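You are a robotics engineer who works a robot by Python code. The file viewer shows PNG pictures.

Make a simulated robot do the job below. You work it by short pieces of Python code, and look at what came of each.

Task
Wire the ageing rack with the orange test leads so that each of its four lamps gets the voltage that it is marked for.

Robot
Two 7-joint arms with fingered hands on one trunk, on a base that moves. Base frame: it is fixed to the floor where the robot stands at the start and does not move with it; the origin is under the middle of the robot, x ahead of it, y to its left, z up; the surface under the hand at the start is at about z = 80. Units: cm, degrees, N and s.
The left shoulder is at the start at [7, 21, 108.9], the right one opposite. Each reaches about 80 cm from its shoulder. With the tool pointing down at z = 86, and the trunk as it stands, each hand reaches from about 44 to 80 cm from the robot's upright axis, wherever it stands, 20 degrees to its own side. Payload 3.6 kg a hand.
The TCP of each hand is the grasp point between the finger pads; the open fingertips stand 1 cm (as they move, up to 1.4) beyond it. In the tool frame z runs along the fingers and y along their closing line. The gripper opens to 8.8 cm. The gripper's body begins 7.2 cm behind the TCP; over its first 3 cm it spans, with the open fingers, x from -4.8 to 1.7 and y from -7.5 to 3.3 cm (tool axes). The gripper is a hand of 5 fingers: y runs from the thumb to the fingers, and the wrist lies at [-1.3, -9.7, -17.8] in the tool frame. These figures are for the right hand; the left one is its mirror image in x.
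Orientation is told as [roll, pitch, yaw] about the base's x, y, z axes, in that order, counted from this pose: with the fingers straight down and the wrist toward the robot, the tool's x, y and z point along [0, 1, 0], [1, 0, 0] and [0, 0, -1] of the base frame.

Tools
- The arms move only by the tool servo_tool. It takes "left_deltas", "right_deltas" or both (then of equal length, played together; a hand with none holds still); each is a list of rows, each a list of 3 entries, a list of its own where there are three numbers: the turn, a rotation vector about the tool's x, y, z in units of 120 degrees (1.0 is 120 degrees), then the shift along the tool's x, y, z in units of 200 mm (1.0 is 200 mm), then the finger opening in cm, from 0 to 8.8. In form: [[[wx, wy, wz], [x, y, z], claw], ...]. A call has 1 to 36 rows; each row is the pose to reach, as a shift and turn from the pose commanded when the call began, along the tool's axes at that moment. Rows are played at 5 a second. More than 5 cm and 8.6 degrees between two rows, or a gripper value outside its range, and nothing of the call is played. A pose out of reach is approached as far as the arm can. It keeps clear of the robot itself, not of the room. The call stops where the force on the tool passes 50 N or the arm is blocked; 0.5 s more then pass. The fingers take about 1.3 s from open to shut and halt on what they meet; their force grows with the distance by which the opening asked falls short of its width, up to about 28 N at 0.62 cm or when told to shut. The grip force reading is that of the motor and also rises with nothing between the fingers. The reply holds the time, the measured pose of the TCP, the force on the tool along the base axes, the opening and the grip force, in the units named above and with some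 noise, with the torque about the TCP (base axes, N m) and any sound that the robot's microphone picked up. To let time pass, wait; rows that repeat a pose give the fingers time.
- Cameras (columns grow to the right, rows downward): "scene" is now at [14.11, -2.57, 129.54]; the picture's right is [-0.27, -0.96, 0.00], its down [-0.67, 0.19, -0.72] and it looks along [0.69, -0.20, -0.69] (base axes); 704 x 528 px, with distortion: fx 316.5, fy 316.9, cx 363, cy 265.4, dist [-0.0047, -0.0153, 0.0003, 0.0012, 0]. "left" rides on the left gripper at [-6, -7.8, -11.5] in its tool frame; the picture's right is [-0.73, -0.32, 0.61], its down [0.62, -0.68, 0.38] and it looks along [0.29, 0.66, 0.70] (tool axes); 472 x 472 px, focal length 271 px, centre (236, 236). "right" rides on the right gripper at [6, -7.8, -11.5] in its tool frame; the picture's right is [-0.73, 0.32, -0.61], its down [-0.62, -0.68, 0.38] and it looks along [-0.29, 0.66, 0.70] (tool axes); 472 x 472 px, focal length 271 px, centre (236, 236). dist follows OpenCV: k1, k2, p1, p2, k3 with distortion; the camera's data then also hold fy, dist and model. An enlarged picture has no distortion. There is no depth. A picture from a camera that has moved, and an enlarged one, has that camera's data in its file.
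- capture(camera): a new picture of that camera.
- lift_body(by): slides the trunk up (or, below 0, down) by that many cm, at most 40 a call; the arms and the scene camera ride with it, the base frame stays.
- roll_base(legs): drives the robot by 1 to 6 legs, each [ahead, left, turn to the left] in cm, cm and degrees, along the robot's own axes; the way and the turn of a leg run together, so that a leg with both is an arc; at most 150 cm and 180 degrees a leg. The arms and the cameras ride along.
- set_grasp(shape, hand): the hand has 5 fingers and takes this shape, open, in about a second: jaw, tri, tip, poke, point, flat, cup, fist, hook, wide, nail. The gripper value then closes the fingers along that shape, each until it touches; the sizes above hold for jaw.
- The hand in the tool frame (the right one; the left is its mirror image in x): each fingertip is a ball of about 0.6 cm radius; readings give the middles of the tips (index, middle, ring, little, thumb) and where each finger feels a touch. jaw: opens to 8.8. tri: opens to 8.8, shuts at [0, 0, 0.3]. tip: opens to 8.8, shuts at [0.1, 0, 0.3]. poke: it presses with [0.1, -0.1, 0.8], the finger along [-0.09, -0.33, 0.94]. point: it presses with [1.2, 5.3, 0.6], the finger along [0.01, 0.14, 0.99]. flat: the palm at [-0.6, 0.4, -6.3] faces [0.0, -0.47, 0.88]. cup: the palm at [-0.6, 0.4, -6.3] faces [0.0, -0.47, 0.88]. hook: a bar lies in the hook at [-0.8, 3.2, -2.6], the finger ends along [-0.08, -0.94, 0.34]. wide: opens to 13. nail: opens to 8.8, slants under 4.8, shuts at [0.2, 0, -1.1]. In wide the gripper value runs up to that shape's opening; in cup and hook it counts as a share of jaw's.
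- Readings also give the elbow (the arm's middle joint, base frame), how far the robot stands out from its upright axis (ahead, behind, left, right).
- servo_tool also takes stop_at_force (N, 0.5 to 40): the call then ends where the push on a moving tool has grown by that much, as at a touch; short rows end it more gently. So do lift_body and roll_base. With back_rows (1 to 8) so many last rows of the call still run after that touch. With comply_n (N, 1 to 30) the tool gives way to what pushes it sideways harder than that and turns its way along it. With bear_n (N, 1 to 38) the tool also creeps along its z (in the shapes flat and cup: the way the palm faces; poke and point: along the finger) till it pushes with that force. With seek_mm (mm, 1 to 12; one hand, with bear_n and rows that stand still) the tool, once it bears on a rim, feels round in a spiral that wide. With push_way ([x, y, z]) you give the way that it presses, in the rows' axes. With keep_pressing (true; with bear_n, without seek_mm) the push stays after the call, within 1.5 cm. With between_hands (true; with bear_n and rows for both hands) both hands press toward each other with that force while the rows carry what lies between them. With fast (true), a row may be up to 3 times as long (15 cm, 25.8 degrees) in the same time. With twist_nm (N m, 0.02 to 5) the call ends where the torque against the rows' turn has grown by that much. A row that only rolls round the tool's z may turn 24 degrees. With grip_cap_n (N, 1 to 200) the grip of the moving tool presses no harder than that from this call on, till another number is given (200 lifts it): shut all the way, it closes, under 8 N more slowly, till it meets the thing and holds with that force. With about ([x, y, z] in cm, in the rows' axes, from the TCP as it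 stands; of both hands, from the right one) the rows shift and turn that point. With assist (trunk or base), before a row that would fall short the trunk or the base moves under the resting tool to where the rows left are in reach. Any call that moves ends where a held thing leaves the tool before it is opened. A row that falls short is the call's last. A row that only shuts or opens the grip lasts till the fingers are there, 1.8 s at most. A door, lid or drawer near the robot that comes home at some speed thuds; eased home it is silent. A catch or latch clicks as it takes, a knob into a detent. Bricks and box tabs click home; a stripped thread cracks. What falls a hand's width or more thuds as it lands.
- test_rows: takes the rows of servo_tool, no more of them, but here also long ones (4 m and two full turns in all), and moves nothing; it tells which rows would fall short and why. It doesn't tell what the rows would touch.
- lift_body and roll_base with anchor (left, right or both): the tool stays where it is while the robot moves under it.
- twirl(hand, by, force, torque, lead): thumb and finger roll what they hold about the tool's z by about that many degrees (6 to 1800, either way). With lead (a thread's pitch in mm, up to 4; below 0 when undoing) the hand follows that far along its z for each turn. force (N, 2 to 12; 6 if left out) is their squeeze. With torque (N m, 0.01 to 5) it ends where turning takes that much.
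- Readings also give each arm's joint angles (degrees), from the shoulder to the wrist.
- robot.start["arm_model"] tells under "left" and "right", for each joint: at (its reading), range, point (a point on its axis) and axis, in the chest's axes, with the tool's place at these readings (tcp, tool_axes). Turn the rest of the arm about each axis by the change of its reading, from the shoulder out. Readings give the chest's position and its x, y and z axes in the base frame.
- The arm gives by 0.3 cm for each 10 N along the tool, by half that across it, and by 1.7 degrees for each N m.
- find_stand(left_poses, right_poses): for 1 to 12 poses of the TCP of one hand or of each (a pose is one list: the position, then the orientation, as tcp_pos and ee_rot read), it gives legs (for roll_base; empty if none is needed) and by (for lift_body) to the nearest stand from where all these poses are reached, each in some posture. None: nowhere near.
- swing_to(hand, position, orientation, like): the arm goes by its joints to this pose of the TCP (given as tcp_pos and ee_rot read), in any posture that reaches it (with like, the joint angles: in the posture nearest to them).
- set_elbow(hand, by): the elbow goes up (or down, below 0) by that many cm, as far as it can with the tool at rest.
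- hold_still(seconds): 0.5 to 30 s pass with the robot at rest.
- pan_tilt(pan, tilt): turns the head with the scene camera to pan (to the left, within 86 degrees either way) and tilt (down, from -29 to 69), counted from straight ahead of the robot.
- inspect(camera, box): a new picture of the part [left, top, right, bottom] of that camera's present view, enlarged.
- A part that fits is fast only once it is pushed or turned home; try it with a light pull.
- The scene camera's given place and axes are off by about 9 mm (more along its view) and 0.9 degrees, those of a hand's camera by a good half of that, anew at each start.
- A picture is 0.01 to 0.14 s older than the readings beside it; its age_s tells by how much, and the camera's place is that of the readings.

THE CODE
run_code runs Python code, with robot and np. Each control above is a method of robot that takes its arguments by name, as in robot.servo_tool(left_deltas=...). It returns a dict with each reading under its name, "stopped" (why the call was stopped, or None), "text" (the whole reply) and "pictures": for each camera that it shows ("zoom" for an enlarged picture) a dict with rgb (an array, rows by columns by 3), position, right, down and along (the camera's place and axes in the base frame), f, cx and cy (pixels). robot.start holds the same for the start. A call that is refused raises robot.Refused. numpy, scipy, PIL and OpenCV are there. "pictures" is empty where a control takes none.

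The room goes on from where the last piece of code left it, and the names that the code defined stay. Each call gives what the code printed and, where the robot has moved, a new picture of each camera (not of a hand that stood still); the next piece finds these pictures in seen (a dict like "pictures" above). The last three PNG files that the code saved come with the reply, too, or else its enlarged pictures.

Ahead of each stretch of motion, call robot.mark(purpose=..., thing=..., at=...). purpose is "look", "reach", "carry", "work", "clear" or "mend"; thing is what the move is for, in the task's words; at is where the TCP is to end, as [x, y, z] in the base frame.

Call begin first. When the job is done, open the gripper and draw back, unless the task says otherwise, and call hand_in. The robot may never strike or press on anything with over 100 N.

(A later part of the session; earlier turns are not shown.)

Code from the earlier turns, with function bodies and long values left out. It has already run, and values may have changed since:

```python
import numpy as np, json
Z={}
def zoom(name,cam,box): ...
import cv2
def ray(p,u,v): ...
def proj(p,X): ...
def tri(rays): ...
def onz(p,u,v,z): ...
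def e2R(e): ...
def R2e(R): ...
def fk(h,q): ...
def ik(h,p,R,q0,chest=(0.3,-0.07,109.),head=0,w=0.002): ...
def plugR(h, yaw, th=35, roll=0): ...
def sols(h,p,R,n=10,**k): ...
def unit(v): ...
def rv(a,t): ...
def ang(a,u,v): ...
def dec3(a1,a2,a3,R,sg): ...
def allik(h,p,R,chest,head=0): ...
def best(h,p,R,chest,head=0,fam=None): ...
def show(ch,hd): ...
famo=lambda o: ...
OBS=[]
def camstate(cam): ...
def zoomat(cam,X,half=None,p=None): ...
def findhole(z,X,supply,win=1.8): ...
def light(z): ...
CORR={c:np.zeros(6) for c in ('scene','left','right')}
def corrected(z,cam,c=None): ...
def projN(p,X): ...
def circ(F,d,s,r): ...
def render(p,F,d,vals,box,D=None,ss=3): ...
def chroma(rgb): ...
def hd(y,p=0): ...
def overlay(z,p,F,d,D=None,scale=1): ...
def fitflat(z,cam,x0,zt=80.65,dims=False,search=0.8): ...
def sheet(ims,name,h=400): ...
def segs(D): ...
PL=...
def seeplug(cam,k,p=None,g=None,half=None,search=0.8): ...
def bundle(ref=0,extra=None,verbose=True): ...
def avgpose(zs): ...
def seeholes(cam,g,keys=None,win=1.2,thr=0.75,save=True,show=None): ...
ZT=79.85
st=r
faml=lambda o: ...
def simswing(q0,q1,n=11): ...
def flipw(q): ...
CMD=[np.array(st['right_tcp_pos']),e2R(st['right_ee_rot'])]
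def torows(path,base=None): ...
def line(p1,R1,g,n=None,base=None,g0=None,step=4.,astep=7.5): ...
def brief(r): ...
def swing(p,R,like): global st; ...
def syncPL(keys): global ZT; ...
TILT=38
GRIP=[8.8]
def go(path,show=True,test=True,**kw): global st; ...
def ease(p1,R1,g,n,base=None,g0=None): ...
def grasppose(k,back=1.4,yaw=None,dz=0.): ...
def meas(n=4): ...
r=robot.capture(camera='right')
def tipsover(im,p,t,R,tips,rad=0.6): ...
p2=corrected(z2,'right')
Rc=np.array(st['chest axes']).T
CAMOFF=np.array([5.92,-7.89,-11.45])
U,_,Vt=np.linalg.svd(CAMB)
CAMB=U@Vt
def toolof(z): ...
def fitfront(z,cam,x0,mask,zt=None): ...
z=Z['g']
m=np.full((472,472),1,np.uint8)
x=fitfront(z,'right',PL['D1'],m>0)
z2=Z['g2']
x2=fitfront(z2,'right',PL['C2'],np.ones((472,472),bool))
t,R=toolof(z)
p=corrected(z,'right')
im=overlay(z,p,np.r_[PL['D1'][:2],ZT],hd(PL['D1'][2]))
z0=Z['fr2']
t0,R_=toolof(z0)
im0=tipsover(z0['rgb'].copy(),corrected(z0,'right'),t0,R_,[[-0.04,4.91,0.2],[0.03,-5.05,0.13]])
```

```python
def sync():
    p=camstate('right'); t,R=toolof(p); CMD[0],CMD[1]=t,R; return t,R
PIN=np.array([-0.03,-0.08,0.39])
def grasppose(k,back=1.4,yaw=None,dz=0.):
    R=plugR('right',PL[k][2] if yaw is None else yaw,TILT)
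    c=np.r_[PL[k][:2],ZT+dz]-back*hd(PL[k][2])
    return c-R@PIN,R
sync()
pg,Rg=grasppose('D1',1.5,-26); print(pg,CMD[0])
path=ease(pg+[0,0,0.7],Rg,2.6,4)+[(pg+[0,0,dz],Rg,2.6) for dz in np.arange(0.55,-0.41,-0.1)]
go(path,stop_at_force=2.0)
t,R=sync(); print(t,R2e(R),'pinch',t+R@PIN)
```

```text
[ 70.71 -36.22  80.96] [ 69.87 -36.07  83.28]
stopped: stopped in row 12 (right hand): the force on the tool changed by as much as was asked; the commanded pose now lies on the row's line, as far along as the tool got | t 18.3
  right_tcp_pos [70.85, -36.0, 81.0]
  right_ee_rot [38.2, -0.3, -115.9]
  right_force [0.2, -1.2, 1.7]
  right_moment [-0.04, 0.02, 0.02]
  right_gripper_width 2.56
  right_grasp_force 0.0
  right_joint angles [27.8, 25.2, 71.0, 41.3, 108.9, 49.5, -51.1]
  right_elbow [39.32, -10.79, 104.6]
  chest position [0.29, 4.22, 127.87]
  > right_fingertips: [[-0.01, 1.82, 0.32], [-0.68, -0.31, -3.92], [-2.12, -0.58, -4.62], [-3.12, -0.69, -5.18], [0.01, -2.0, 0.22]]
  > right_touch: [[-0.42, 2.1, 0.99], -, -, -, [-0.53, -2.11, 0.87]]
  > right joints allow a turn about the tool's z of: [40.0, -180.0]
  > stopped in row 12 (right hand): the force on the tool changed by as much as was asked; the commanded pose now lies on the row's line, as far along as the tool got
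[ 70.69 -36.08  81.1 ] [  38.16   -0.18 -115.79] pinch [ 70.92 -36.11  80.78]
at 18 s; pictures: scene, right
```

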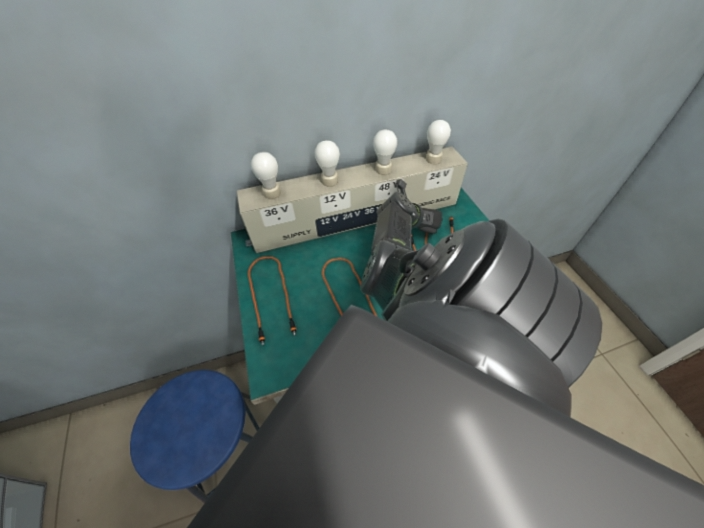

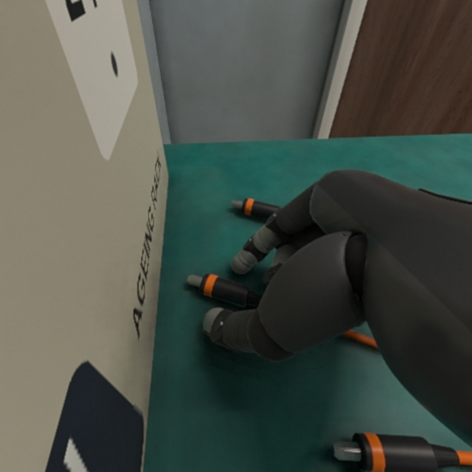

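```python
zoom('g','right',[175,235,285,345])
go([(CMD[0],CMD[1],0.)],test=False)
t,R=sync(); print(t,R2e(R))
zoom('g2','right',[175,235,285,345])
```

```text
g (472, 472, 3) 1164.8 261.7 4.3
stopped: None | t 19.1
  right_tcp_pos [70.86, -35.96, 80.98]
  right_ee_rot [38.2, -0.2, -115.9]
  right_force [0.0, 0.6, 1.5]
  right_moment [0.01, -0.02, -0.02]
  right_gripper_width 0.92
  right_grasp_force 0.1
  right_joint angles [27.8, 25.2, 71.1, 41.3, 109.0, 49.5, -51.2]
  right_elbow [39.32, -10.79, 104.6]
  chest position [0.29, 4.24, 127.87]
  > right_mean force: [0.57, 0.22, 1.84]
  > right_fingertips: [[0.1, 0.87, 0.41], [-0.68, -0.31, -3.92], [-2.12, -0.58, -4.62], [-3.12, -0.69, -5.18], [0.05, -1.48, 0.32]]
  > right_touch: [-, -, -, -, [-0.27, -1.45, 0.94]]
  > right joints allow a turn about the tool's z of: [40.0, -180.0]
[ 70.69 -36.04  81.08] [  38.14   -0.09 -115.78]
g2 (472, 472, 3) 1164.8 261.7 4.3
at 19 s; pictures: scene, right, g.png, g2.png
```

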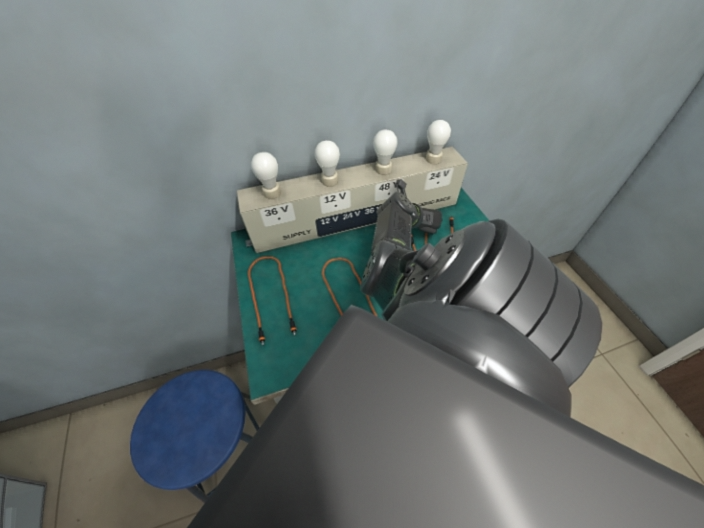

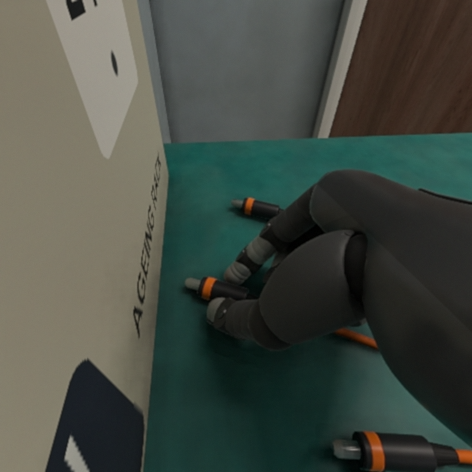

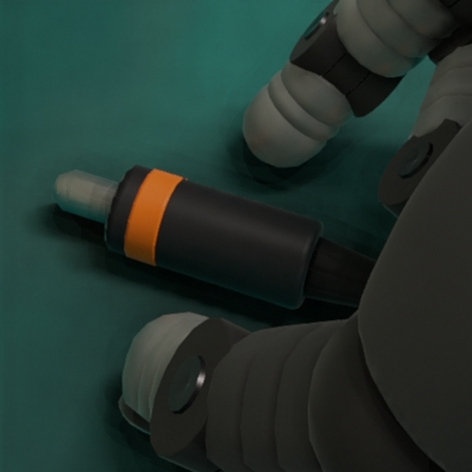

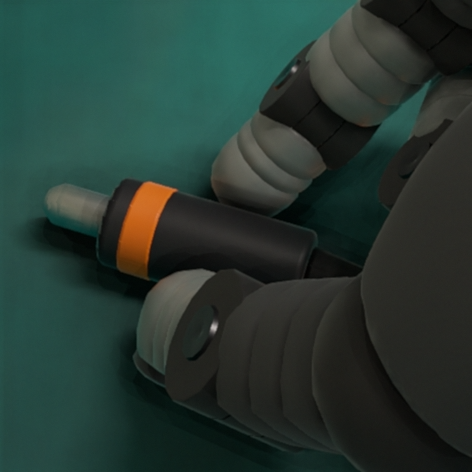

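```python
go([(CMD[0]+[0,0,0.04],CMD[1],0.)]*3,test=False)
t,R=sync(); print(t,R2e(R))
zoom('g2','right',[175,235,285,345])
```

```text
stopped: None | t 20.3
  right_tcp_pos [70.77, -35.89, 80.94]
  right_ee_rot [38.2, -0.3, -115.9]
  right_force [1.0, -0.2, -0.2]
  right_moment [0.01, 0.0, -0.02]
  right_gripper_width 0.56
  right_grasp_force 12.4
  right_joint angles [27.8, 25.2, 71.0, 41.4, 109.0, 49.6, -51.2]
  right_elbow [38.94, -10.81, 104.71]
  chest position [0.32, 4.22, 127.87]
  > right_mean force: [-0.01, 0.16, 1.48]
  > right_fingertips: [[0.18, 0.62, 0.25], [-0.68, -0.29, -4.6], [-2.1, -0.66, -5.21], [-3.1, -0.57, -5.74], [0.03, -1.12, 0.21]]
  > right_touch: [[0.1, 0.31, 0.4], -, -, -, [-0.03, -0.67, 0.31]]
  > right joints allow a turn about the tool's z of: [40.0, -180.0]
[ 70.73 -36.03  81.11] [  38.13   -0.13 -115.8 ]
g2 (472, 472, 3) 1164.8 261.7 4.3
at 20 s; pictures: scene, right, g2.png
```

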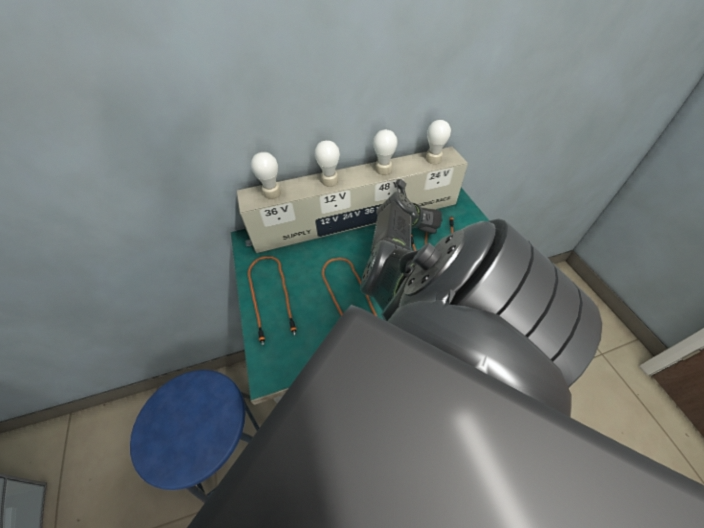

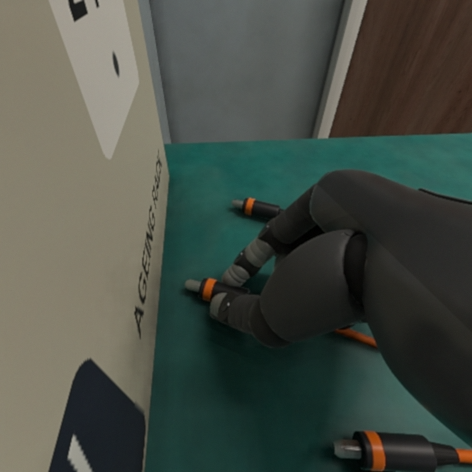

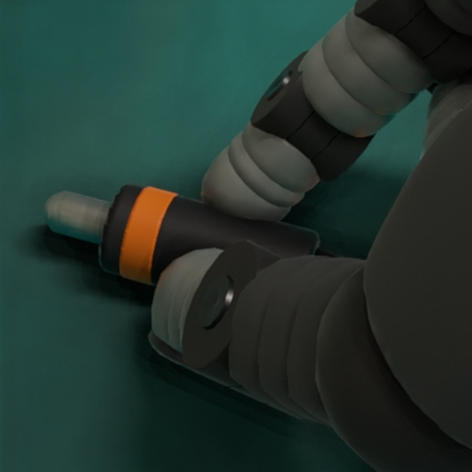

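```python
robot.mark(purpose='reach',thing='plug of the right-most orange test lead',at=[70.7,-36.1,80.8])
t,R=sync(); t2=t+[0,0,-0.3]+R@[0,-0.1,0]
go([(t,R,1.5),(t+(t2-t)*.5,R,1.5),(t2,R,1.5),(t2,R,0.),(t2,R,0.),(t2,R,0.),(t2,R,0.),(t2,R,0.)],test=False)
t,R=sync(); print(t,R2e(R))
def heights(t,R):
    import re
    f=st['right_fingertips']; print('tips',t+R@f[0],t+R@f[4])
    for c in st.get('right_touch') or []:
        if isinstance(c,(list,tuple)): print('touch',t+R@np.array(c,float))
heights(t,R)
zoom('g2','right',[175,235,285,345])
```

```text
stopped: None | t 23.6
  right_tcp_pos [70.88, -35.83, 81.01]
  right_ee_rot [38.4, -0.1, -115.7]
  right_force [-0.1, 2.3, 5.3]
  right_moment [0.02, -0.01, 0.02]
  right_gripper_width 0.18
  right_grasp_force 27.9
  right_joint angles [27.8, 25.3, 70.8, 40.7, 108.6, 49.4, -50.4]
  right_elbow [39.09, -10.57, 104.71]
  chest position [0.27, 4.28, 127.83]
  > right_mean force: [-0.46, 0.52, 5.65]
  > right_fingertips: [[0.12, 0.57, 0.37], [-0.74, -0.33, -4.71], [-2.1, -0.66, -5.21], [-2.97, -0.63, -5.68], [0.08, -1.06, 0.24]]
  > right_touch: [[0.06, 0.38, 0.39], -, -, -, [0.0, -0.66, 0.26]]
  > right joints allow a turn about the tool's z of: [40.0, -180.0]
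[ 70.72 -35.95  81.09] [  38.47   -0.2  -115.83]
tips [ 70.77 -36.6   80.88] [ 71.38 -35.08  80.95]
touch [ 70.82 -36.41  80.82]
touch [ 71.16 -35.42  80.88]
g2 (472, 472, 3) 1164.8 261.7 4.3
at 24 s; pictures: scene, right, g2.png
```

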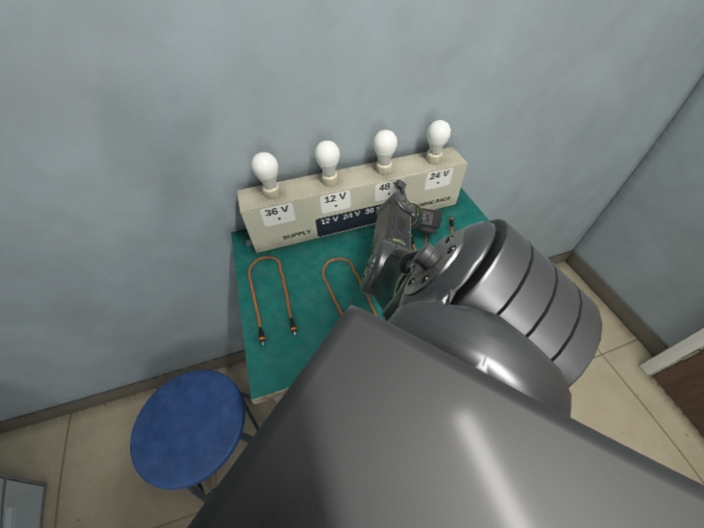

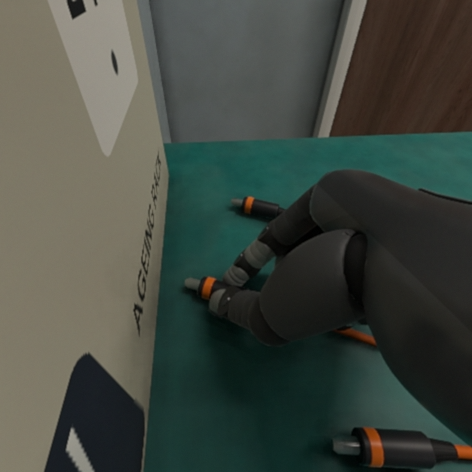

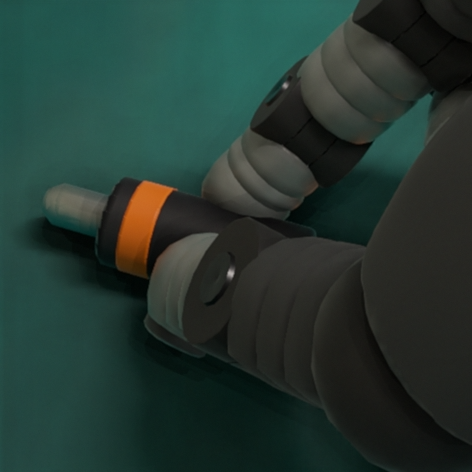

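```python
def extra(X,C): return np.array([(np.mean([X[k][2] for k in X if k[0] in 'ABCD'])-80.66)/0.08])
bundle(ref=1,extra=extra,verbose=False); syncPL(PL); print(CORR['right'],ZT)
z=Z['g2']; m=np.full((472,472),1,np.uint8); cv2.fillPoly(m,[np.array([[135,300],[145,260],[180,228],[195,200],[200,150],[300,0],[472,0],[472,472],[120,472]])],0)
x=fitfront(z,'right',PL['D1'],m>0); t,R=toolof(z)
HF=R.T@(np.r_[x[:2],ZT]-t); HDIR=R.T@hd(x[2]); print(x,'in tool',HF,HDIR)
im0=overlay(z,corrected(z,'right'),t+R@HF,R@HDIR)
robot.mark(purpose='carry',thing='orange test lead for the 24 V lamp, to the 24 V supply socket',at=[71.5,-14.1,83.5])
path=[(t+[0,0,dz],R,0.) for dz in(0.0,0.5,1.3)]
path+=line(t+[-4.5,2,4.5],plugR('right',-22,TILT),0,n=3,base=path[-1][:2])
go(path)
t,R=sync(); z=zoom('g3','right',[175,235,285,345])
sheet([im0,overlay(z,corrected(z,'right'),t+R@HF,R@HDIR)],'fit.png',700)
```

```text
[ 0.11  0.02  0.36  0.18 -0.32 -0.02] 80.65782660182313
[ 72.42 -36.5  -27.74] in tool [ 1.12 -0.24  1.44] [0.78 0.03 0.62]
stopped: stopped in row 5 (right hand): the held thing left the tool; the commanded pose is now the measured one | t 25.0
  right_tcp_pos [70.77, -35.85, 81.95]
  right_ee_rot [38.1, 0.0, -115.6]
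  right_force [0.2, -0.7, -0.6]
  right_moment [0.01, -0.03, 0.03]
  right_gripper_width 0.43
  right_grasp_force 28.0
  right_joint angles [28.1, 23.5, 72.3, 45.8, 110.1, 50.0, -55.2]
  right_elbow [38.6, -9.88, 104.24]
  chest position [0.34, 4.2, 127.75]
  > right_fingertips: [[0.21, -0.71, -0.19], [-0.64, -0.24, -4.92], [-2.12, -0.4, -5.49], [-3.18, -0.38, -5.82], [1.11, 0.51, -0.42]]
  > right joints allow a turn about the tool's z of: [50.0, -200.0]
  > stopped in row 5 (right hand): the held thing left the tool; the commanded pose is now the measured one
g3 (472, 472, 3) 1164.8 261.7 4.3
at 25 s; pictures: scene, right, g3.png, fit.png
```

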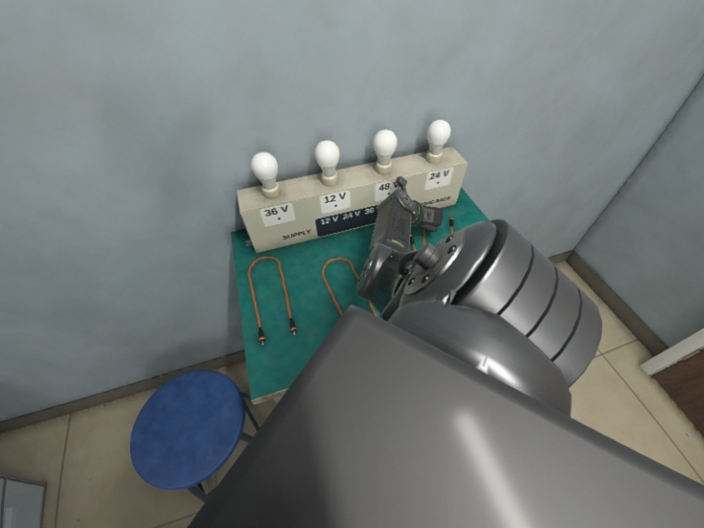

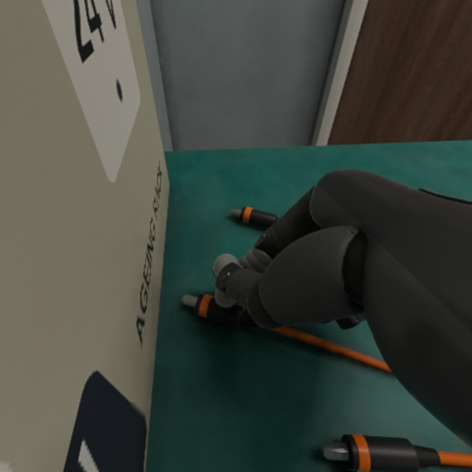

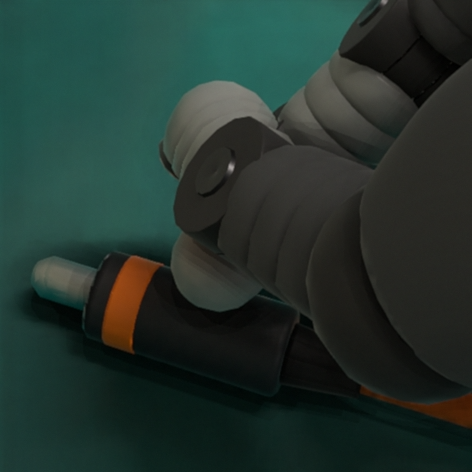

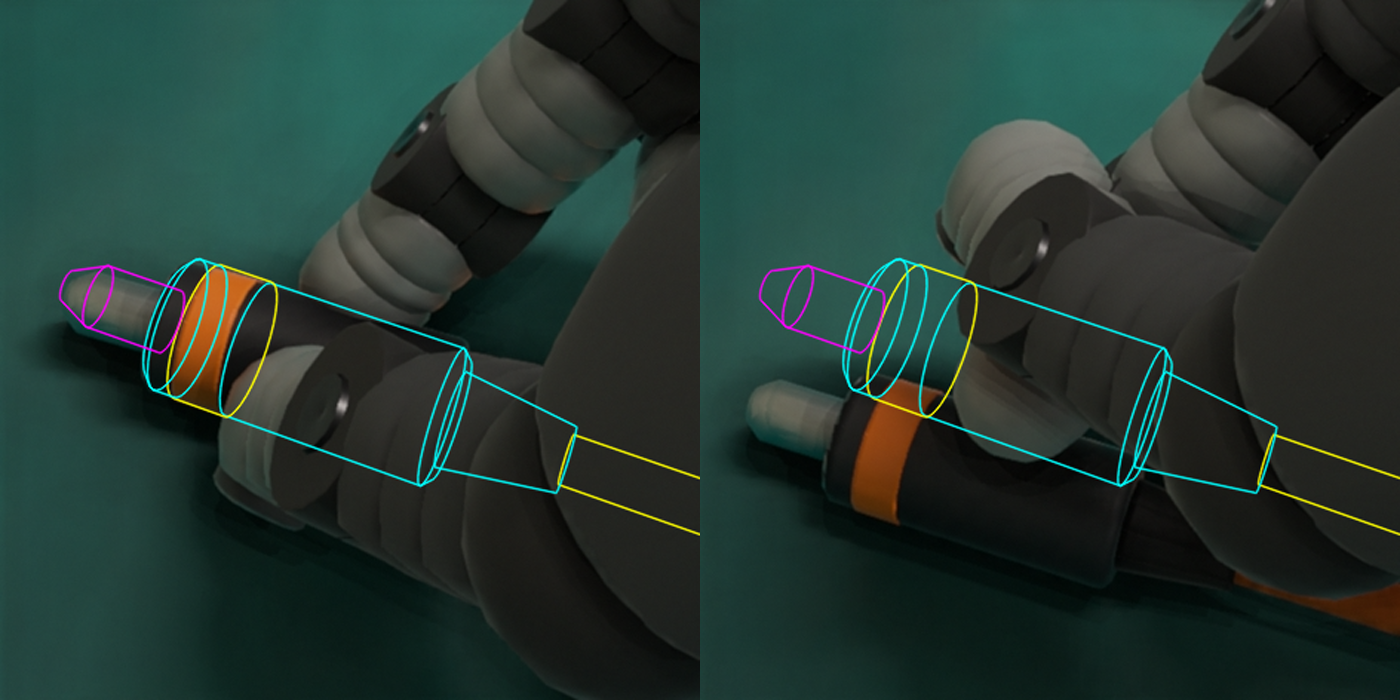

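```python
robot.mark(purpose='mend',thing='plug of the right-most orange test lead',at=[70.7,-36.1,80.9])
t,R=sync()
go([(t+[0,0,0.4],R,0.6),(t+[0,0,0.6],R,2.4),(t+[0,0,0.6],R,2.4)],test=False)
t,R=sync(); z=zoom('g','right',[165,245,275,355])
```

```text
stopped: None | t 26.2
  right_tcp_pos [70.78, -35.81, 82.55]
  right_ee_rot [38.0, 0.0, -115.6]
  right_force [0.0, 0.1, 0.5]
  right_moment [0.03, 0.0, -0.02]
  right_gripper_width 2.2
  right_grasp_force 0.1
  right_joint angles [28.4, 22.8, 72.6, 47.8, 110.7, 50.5, -57.0]
  right_elbow [38.68, -9.85, 104.43]
  chest position [0.34, 4.23, 127.75]
  > right_fingertips: [[0.04, 1.84, 0.44], [-0.71, -0.33, -4.02], [-2.08, -0.55, -4.72], [-2.98, -0.75, -5.21], [-0.03, -1.9, 0.32]]
  > right joints allow a turn about the tool's z of: [60.0, -200.0]
g (472, 472, 3) 1164.8 304.7 -38.6
at 26 s; pictures: scene, right, g.png
```

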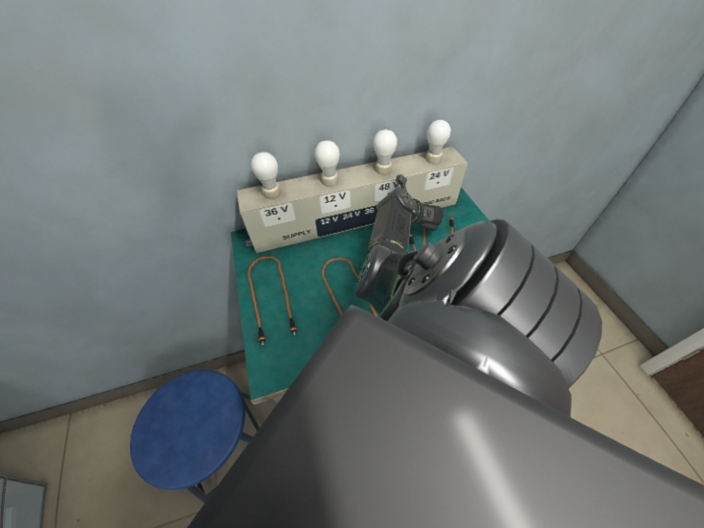

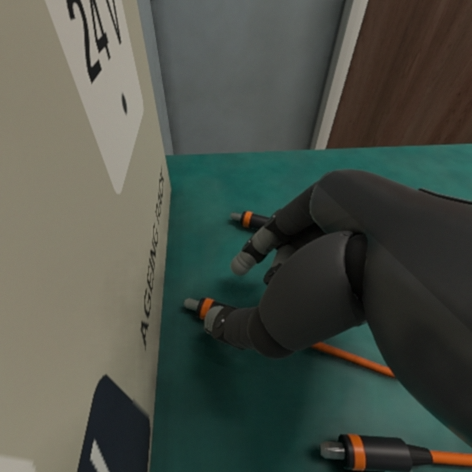

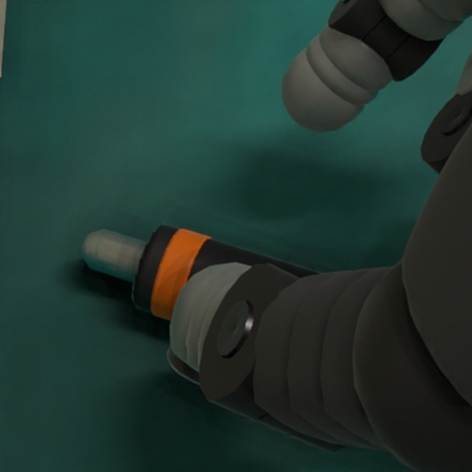

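```python
z=Z['g3']; m=np.full((472,472),1,np.uint8); cv2.fillPoly(m,[np.array([[160,230],[165,300],[200,320],[245,315],[270,300],[310,330],[320,472],[472,472],[472,0],[160,0]])],0)
x=fitfront(z,'right',[72.45,-36.4,-27],m>0); print(x)
z=Z['g']; m=np.full((472,472),1,np.uint8); cv2.fillPoly(m,[np.array([[160,340],[175,290],[205,260],[260,252],[472,200],[472,472],[150,472]])],0)
print(fitfront(z,'right',x,m>0))
PL['D1']=list(x)
PIN=np.array([0.03,-0.08,0.38])
sync(); pg,Rg=grasppose('D1',1.45,-26.5); pg[2]=81.08; print(pg)
path=ease(pg+[0,0,0.25],Rg,2.2,3)+[(pg+[0,0,0.08],Rg,2.2),(pg,Rg,2.0)]+[(pg,Rg,0.)]*5
go(path,test=False,grip_cap_n=7)
t,R=sync(); print(t); heights(t,R); z=zoom('g2','right',[175,235,285,345])
```

```text
[ 72.56 -36.05 -22.71]
[ 72.57 -36.02 -27.74]
[ 70.96 -35.45  81.08]
stopped: None | t 29.2
  right_tcp_pos [71.09, -35.33, 81.17]
  right_ee_rot [38.0, 0.1, -116.3]
  right_force [0.7, -0.4, 1.2]
  right_moment [0.01, 0.0, -0.03]
  right_gripper_width 0.53
  right_grasp_force 7.3
  right_joint angles [28.8, 25.0, 71.2, 41.0, 107.8, 50.2, -50.5]
  right_elbow [39.52, -10.66, 104.8]
  chest position [0.32, 4.24, 127.75]
  > right_mean force: [-0.01, -0.21, 1.08]
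  > right_fingertips: [[0.09, 0.69, 0.34], [-0.73, -0.25, -4.75], [-2.12, -0.61, -5.23], [-3.01, -0.72, -5.71], [0.12, -0.97, 0.18]]
  > right_touch: [[0.0, 0.44, 0.43], -, -, -, [0.0, -0.61, 0.45]]
  > right joints allow a turn about the tool's z of: [40.0, -190.0]
[ 70.97 -35.57  81.21]
tips [ 70.92 -36.31  81.  ] [ 71.59 -34.79  81.14]
touch [ 71.02 -36.08  80.88]
touch [ 71.49 -35.14  80.86]
g2 (472, 472, 3) 1164.8 261.7 4.3
at 29 s; pictures: scene, right, g2.png
```

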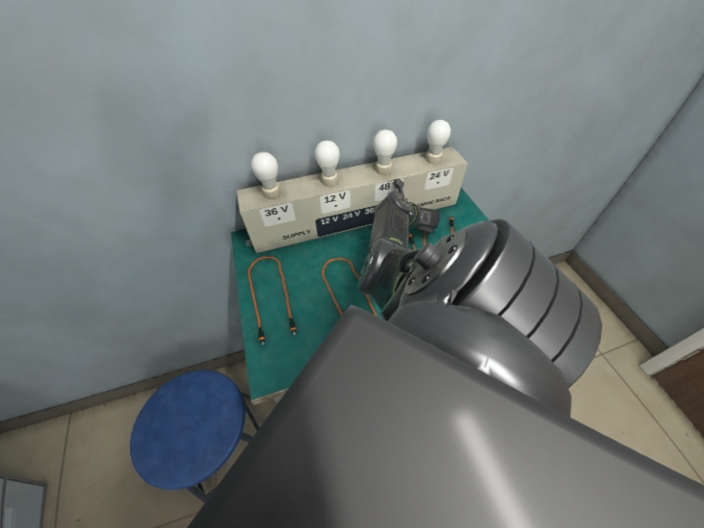

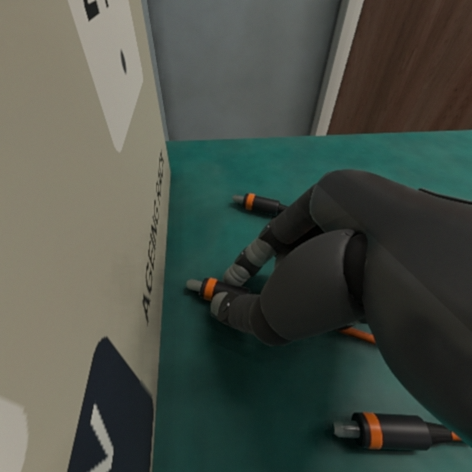

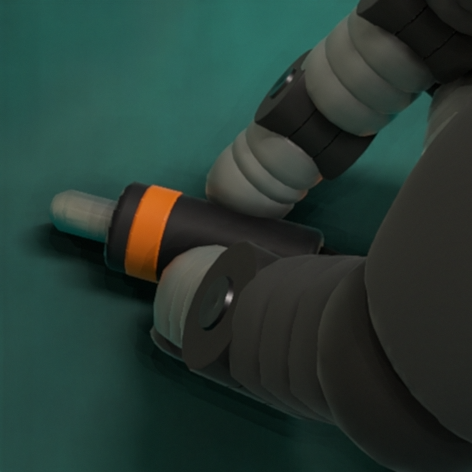

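```python
z=Z['g2']; m=np.full((472,472),1,np.uint8); cv2.fillPoly(m,[np.array([[140,300],[150,268],[185,240],[200,200],[200,150],[300,0],[472,0],[472,472],[120,472]])],0)
x=fitfront(z,'right',PL['D1'],m>0); t,R=toolof(z)
HF=R.T@(np.r_[x[:2],ZT]-t); HDIR=R.T@hd(x[2]); print(x,'in tool',HF,HDIR)
im0=overlay(z,corrected(z,'right'),t+R@HF,R@HDIR)
robot.mark(purpose='carry',thing='orange test lead for the 24 V lamp, to the 24 V supply socket',at=[71.5,-14.1,83.5])
go([(t+[-0.3*dz,0,dz],R,0.) for dz in(0.3,0.8,1.5)],test=False)
t,R=sync(); heights(t,R); z=zoom('g3','right',[175,235,285,345])
sheet([im0,overlay(z,corrected(z,'right'),t+R@HF,R@HDIR)],'fit.png',700)
```

```text
[ 72.57 -36.12 -26.71] in tool [ 0.98 -0.21  1.47] [0.79 0.01 0.62]
stopped: stopped in row 3 (right hand): the held thing left the tool; the commanded pose is now the measured one | t 30.7
  right_tcp_pos [70.42, -35.45, 82.42]
  right_ee_rot [38.0, 0.1, -116.3]
  right_force [-1.1, 0.1, 0.3]
  right_moment [-0.03, 0.01, 0.03]
  right_gripper_width 0.0
  right_grasp_force 7.0
  right_joint angles [28.6, 21.7, 72.7, 49.2, 110.1, 51.5, -56.9]
  right_elbow [38.59, -9.35, 104.13]
  chest position [0.34, 4.23, 127.75]
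  > right_fingertips: [[0.15, 0.39, 0.36], [-0.7, -0.34, -3.96], [-2.13, -0.63, -4.66], [-3.12, -0.75, -5.22], [-0.05, -0.64, 0.37]]
  > right joints allow a turn about the tool's z of: [70.0, -220.0]
  > stopped in row 3 (right hand): the held thing left the tool; the commanded pose is now the measured one
tips [ 70.55 -35.89  82.41] [ 70.87 -34.9   82.28]
g3 (472, 472, 3) 1164.8 261.7 4.3
at 31 s; pictures: scene, right, g3.png, fit.png
```

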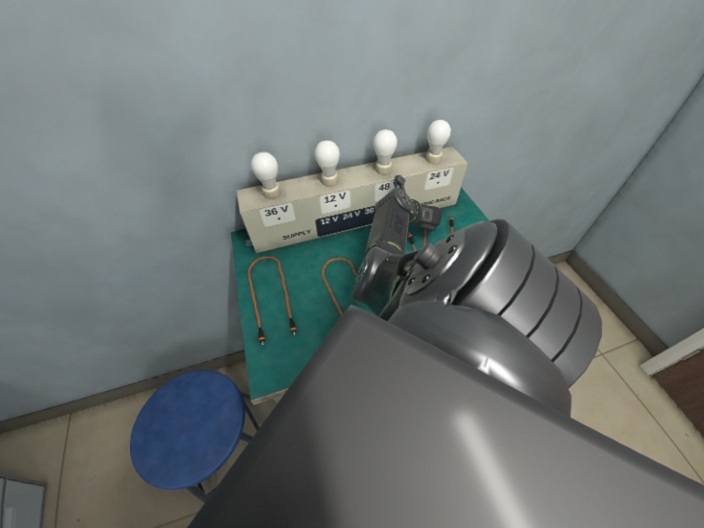

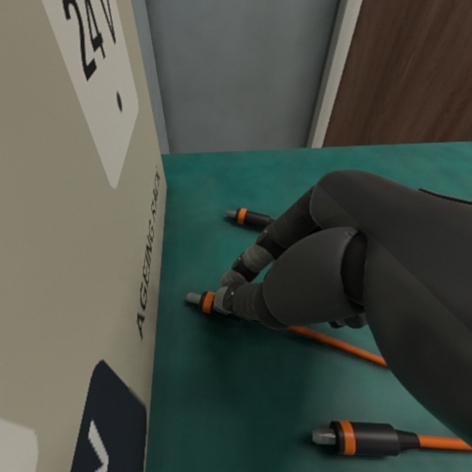

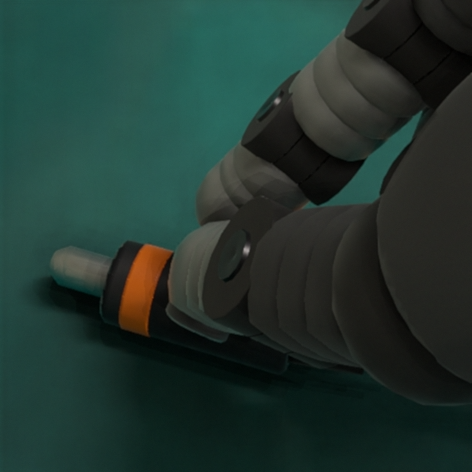

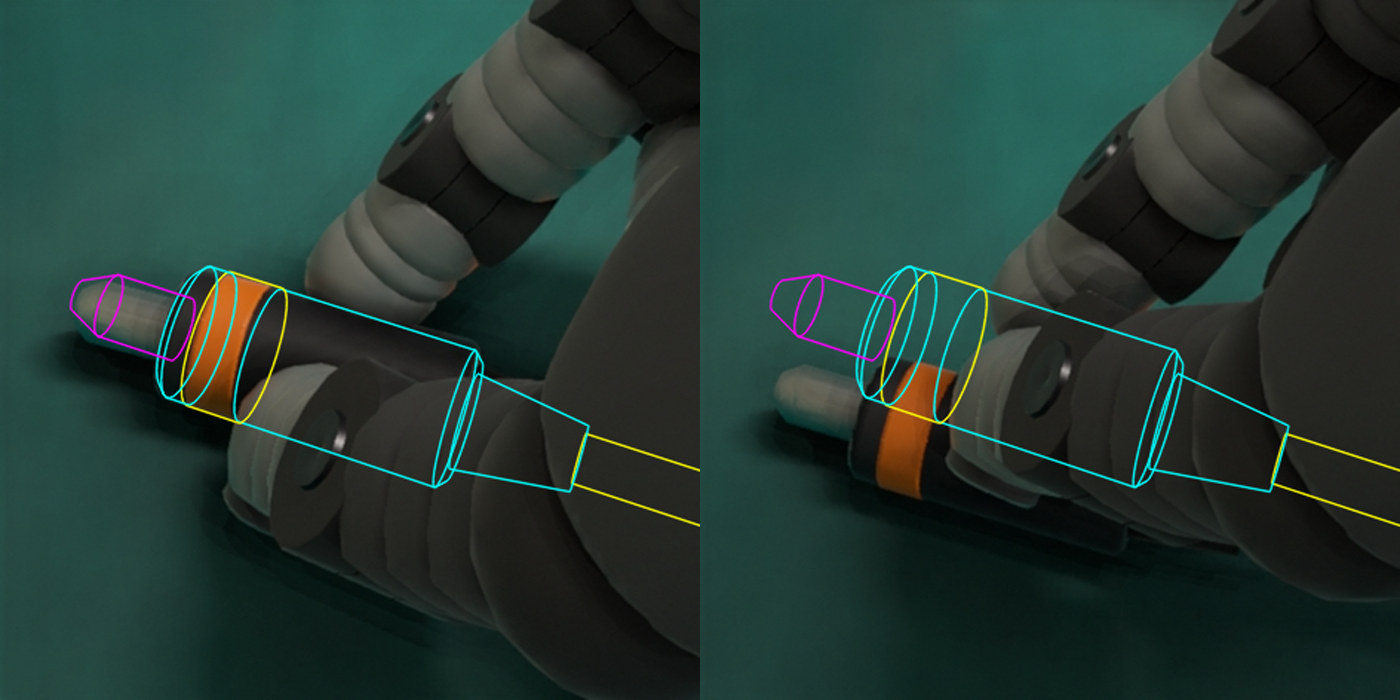

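```python
robot.mark(purpose='mend',thing='plug of the right-most orange test lead',at=[68,-34.5,84.5])
t,R=sync()
go(ease([68.2,-34.6,84.6],R,2.5,3,g0=0.5),show=False)
r=robot.set_grasp(shape='nail',hand='right'); print(r['right_fingertips'],r['right_gripper_width'])
GRIP[0]=8.8
t,R=sync(); z=zoom('g','right',[150,200,330,380])
```

```text
[[0.01, 4.6, 0.24], [-0.67, -0.26, -3.89], [-2.06, -0.6, -4.64], [-2.99, -0.71, -5.23], [0.0, -4.9, 0.22]] 7.9
g (472, 472, 3) 711.8 225.5 94.4
at 34 s; pictures: scene, right, g.png
```

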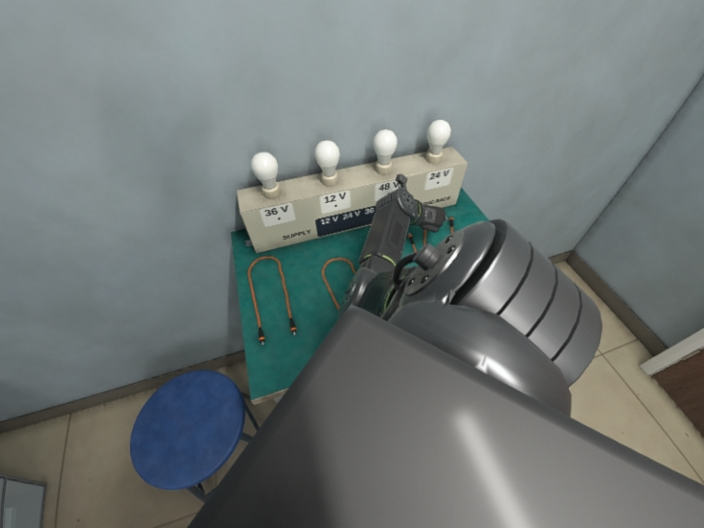

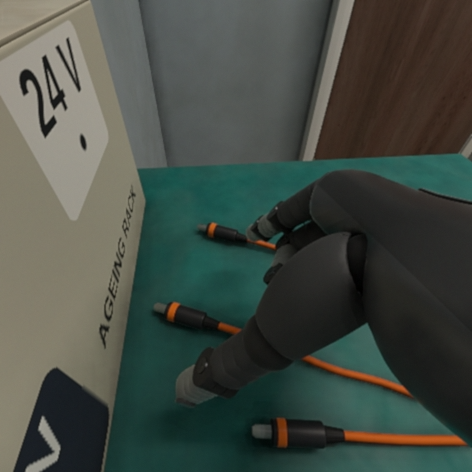

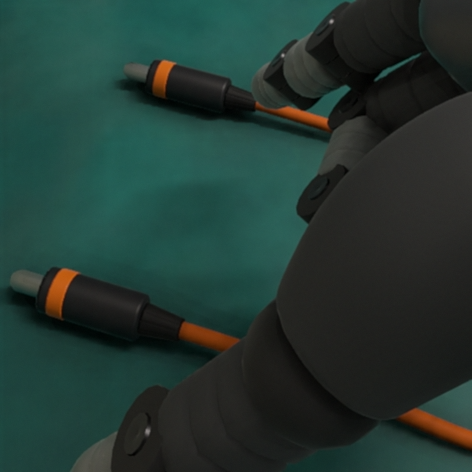

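```python
OBS[:]=[o for o in OBS]
seeholes('right',1,keys=['L24','S48'],show='holes.png')
p=corrected(camstate('right'),'right')
PL['D1']=[72.2,-36.0,-26]
x,im=seeplug('right','D1',p=p,half=55,search=0.4); print(x); PL['D1']=list(x)
for k in('D2','C2'):
    x2,im2=seeplug('right',k,p=p,half=55,search=0.3); print(k,x2,np.array(PL[k]))
sheet([im,im2],'fit.png',300)
sync(); Rg=plugR('right',-25.5,TILT)
go(ease([70.3,-35.2,83.3],Rg,2.2,6)+[(np.array([70.3,-35.2,83.3]),Rg,2.2)]*2)
t,R=sync(); z=zoom('g','right',[180,215,310,345])
```

```text
right L24 err cm [-0.01  0.06] 0.98 
[ 72.22 -36.12 -24.25]
D2 [ 69.21 -43.37 -26.09] [ 69.12 -43.35 -26.38]
C2 [ 66.9  -28.91  -9.4 ] [ 66.81 -28.78  -9.5 ]
stopped: None | t 45.7
  right_tcp_pos [70.47, -34.91, 83.21]
  right_ee_rot [37.8, 0.3, -115.4]
  right_force [0.5, 0.5, -0.3]
  right_moment [0.03, 0.02, 0.0]
  right_gripper_width 2.25
  right_grasp_force 0.1
  right_joint angles [29.0, 20.0, 73.3, 53.1, 111.6, 51.7, -60.8]
  right_elbow [38.08, -8.51, 103.77]
  chest position [0.34, 4.23, 127.75]
  > right_mean force: [0.14, 0.13, -0.05]
  > right_fingertips: [[0.15, 1.43, -1.14], [-0.66, -0.33, -4.17], [-2.09, -0.63, -4.76], [-3.11, -0.68, -5.28], [0.2, -1.89, -1.22]]
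  > right joints allow a turn about the tool's z of: [200.0, -240.0]
g (472, 472, 3) 985.6 203.3 76.2
at 46 s; pictures: scene, right, holes.png, fit.png, g.png
```

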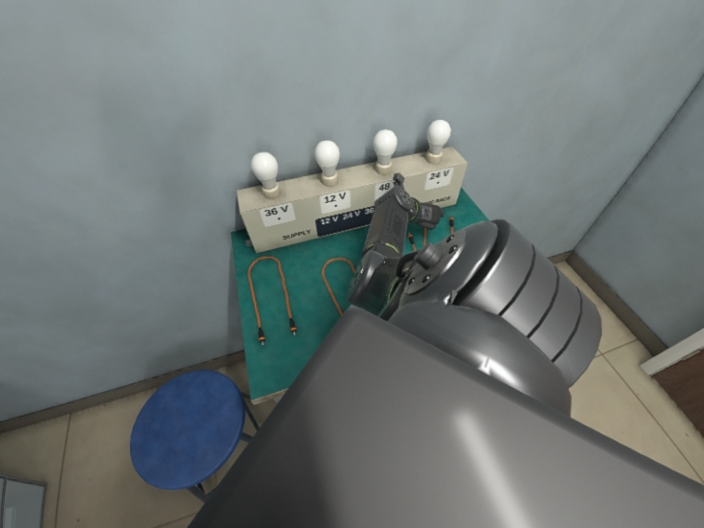

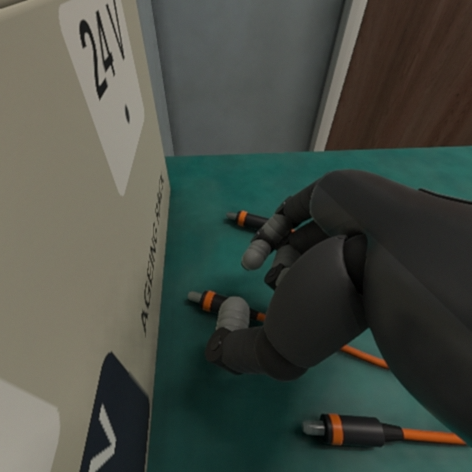

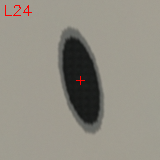

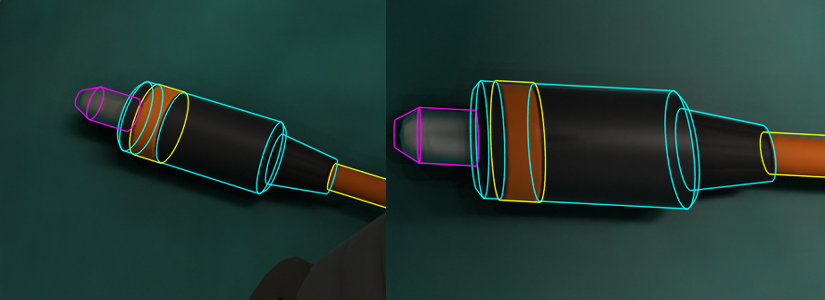

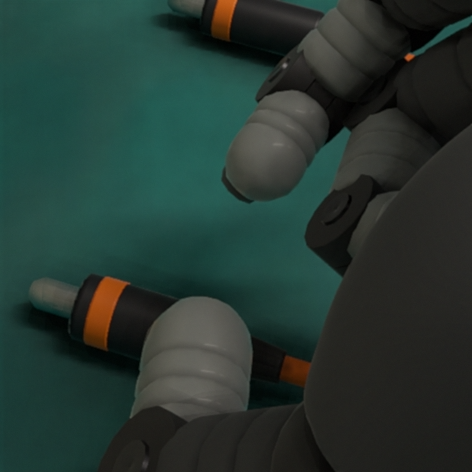

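```python
a=corrected(Z['fR2'],'scene'); b=corrected(Z['fr2'],'right'); t0,R_=toolof(Z['fr2'])
for nm,ua,ub in [('mid DIP cap',(343,97),(207,209)),('mid PIP cap',(269,67),(232,151)),('index DIP cap',(153,156),(188,118)),('thumb IP cap',(476,181),(95,372)),('index tip',(152,232),(184,137))]:
    X,e=tri([ray(a,*ua),ray(b,*ub)]); print(nm,R_.T@(X-t0),e)
z=Z['g'];p=corrected(z,'right');t,R=toolof(z)
def ontool(z,u,v,ax,val):
    p=corrected(z,'right');t,R=toolof(z);o,d=ray(p,u,v);o=R.T@(o-t);d=R.T@d; return o+d*(val-o[ax])/d[ax]
print('mid DIP cap now',ontool(z,337,207,0,-0.1))
z=zoom('g4','right',[215,225,295,305]); im=tipsover(z['rgb'].copy(),corrected(z,'right'),t,R,[st['right_fingertips'][0],st['right_fingertips'][4]])
z2=zoom('g5','scene',[400,185,460,230])
sheet([im],'fit.png',900)
```

```text
mid DIP cap [-0.1   0.51 -2.39] [0.13, 0.13]
mid PIP cap [-0.13  2.84 -2.63] [0.17, 0.17]
index DIP cap [ 0.93  4.35 -1.12] [0.14, 0.14]
thumb IP cap [ 0.89 -4.54 -1.76] [0.12, 0.12]
index tip [0.1  4.94 0.24] [0.11, 0.11]
mid DIP cap now [-0.1  -0.   -2.93]
g4 (472, 472, 3) 1601.5 123.9 64.9
g5 (525, 704, 3) 3694.4 -430.3 937.6
at 46 s; pictures: g4.png, g5.png, fit.png
```

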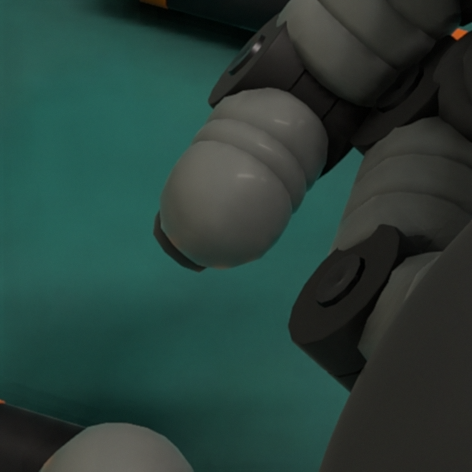

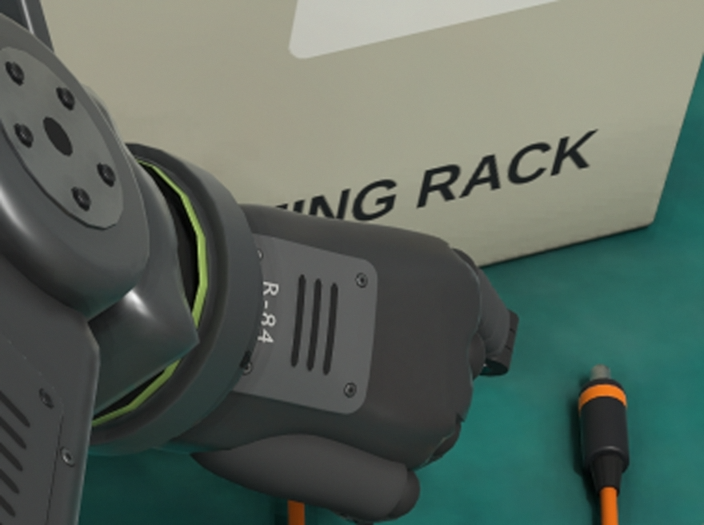

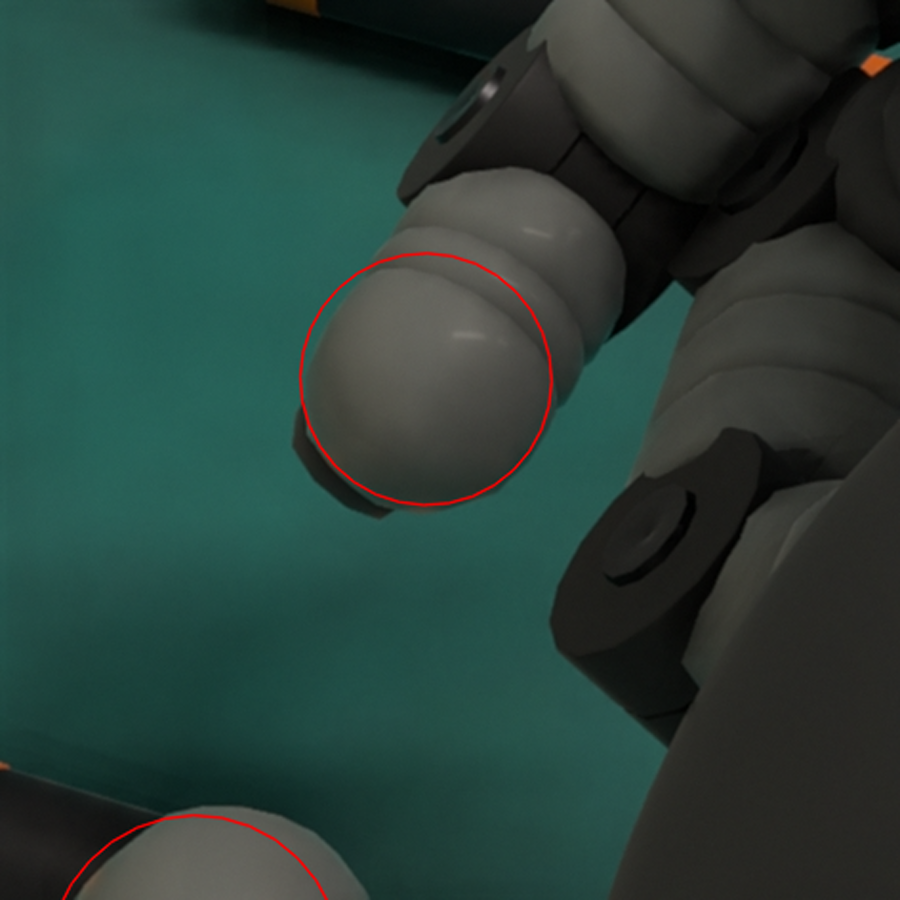

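```python
TILT=35; PIN=np.array([0.17,-0.2,-1.18])
robot.mark(purpose='mend',thing='plug of the right-most orange test lead',at=[71.3,-35.9,79.9])
sync(); pg,Rg=grasppose('D1',1.55,-22.5,dz=0.22); print(pg,CMD[0])
path=ease(pg+[0,0,0.5],Rg,2.2,4)+[(pg+[0,0,dz],Rg,2.2) for dz in np.arange(0.35,-0.51,-0.1)]
go(path,stop_at_force=2.5)
t,R=sync(); print(t,R2e(R),'pinch',t+R@PIN); heights(t,R); z=zoom('g','right',[180,225,300,345])
```

```text
[ 71.23 -35.88  79.81] [ 70.35 -34.99  83.36]
stopped: stopped in row 11 (right hand): the force on the tool changed by as much as was asked; the commanded pose now lies on the row's line, as far along as the tool got | t 49.0
  right_tcp_pos [71.27, -35.75, 79.69]
  right_ee_rot [35.1, -0.2, -112.5]
  right_force [0.8, -1.8, 1.3]
  right_moment [0.05, 0.05, 0.05]
  right_gripper_width 2.24
  right_grasp_force 0.1
  right_joint angles [28.8, 28.4, 71.4, 34.3, 108.2, 47.2, -52.6]
  right_elbow [40.06, -11.88, 105.75]
  chest position [0.3, 4.23, 127.75]
  > right_fingertips: [[0.26, 1.73, -0.99], [-0.71, -0.28, -4.0], [-2.1, -0.63, -4.64], [-3.06, -0.76, -5.23], [0.17, -1.76, -1.1]]
  > right_touch: [-, [-0.99, -0.11, -2.19], -, [-4.22, 1.28, -3.3], -]
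  > right joints allow a turn about the tool's z of: [20.0, -80.0]
  > stopped in row 11 (right hand): the force on the tool changed by as much as was asked; the commanded pose now lies on the row's line, as far along as the tool got
[ 71.25 -35.9   79.79] [  34.99   -0.21 -112.39] pinch [ 70.83 -35.51  80.86]
tips [ 70.27 -37.36  80.76] [ 71.47 -34.08  80.79]
touch [ 69.39 -35.01  81.02]
touch [ 65.82 -35.05  80.08]
g (472, 472, 3) 1067.7 220.3 43.3
at 49 s; pictures: scene, right, g.png
```

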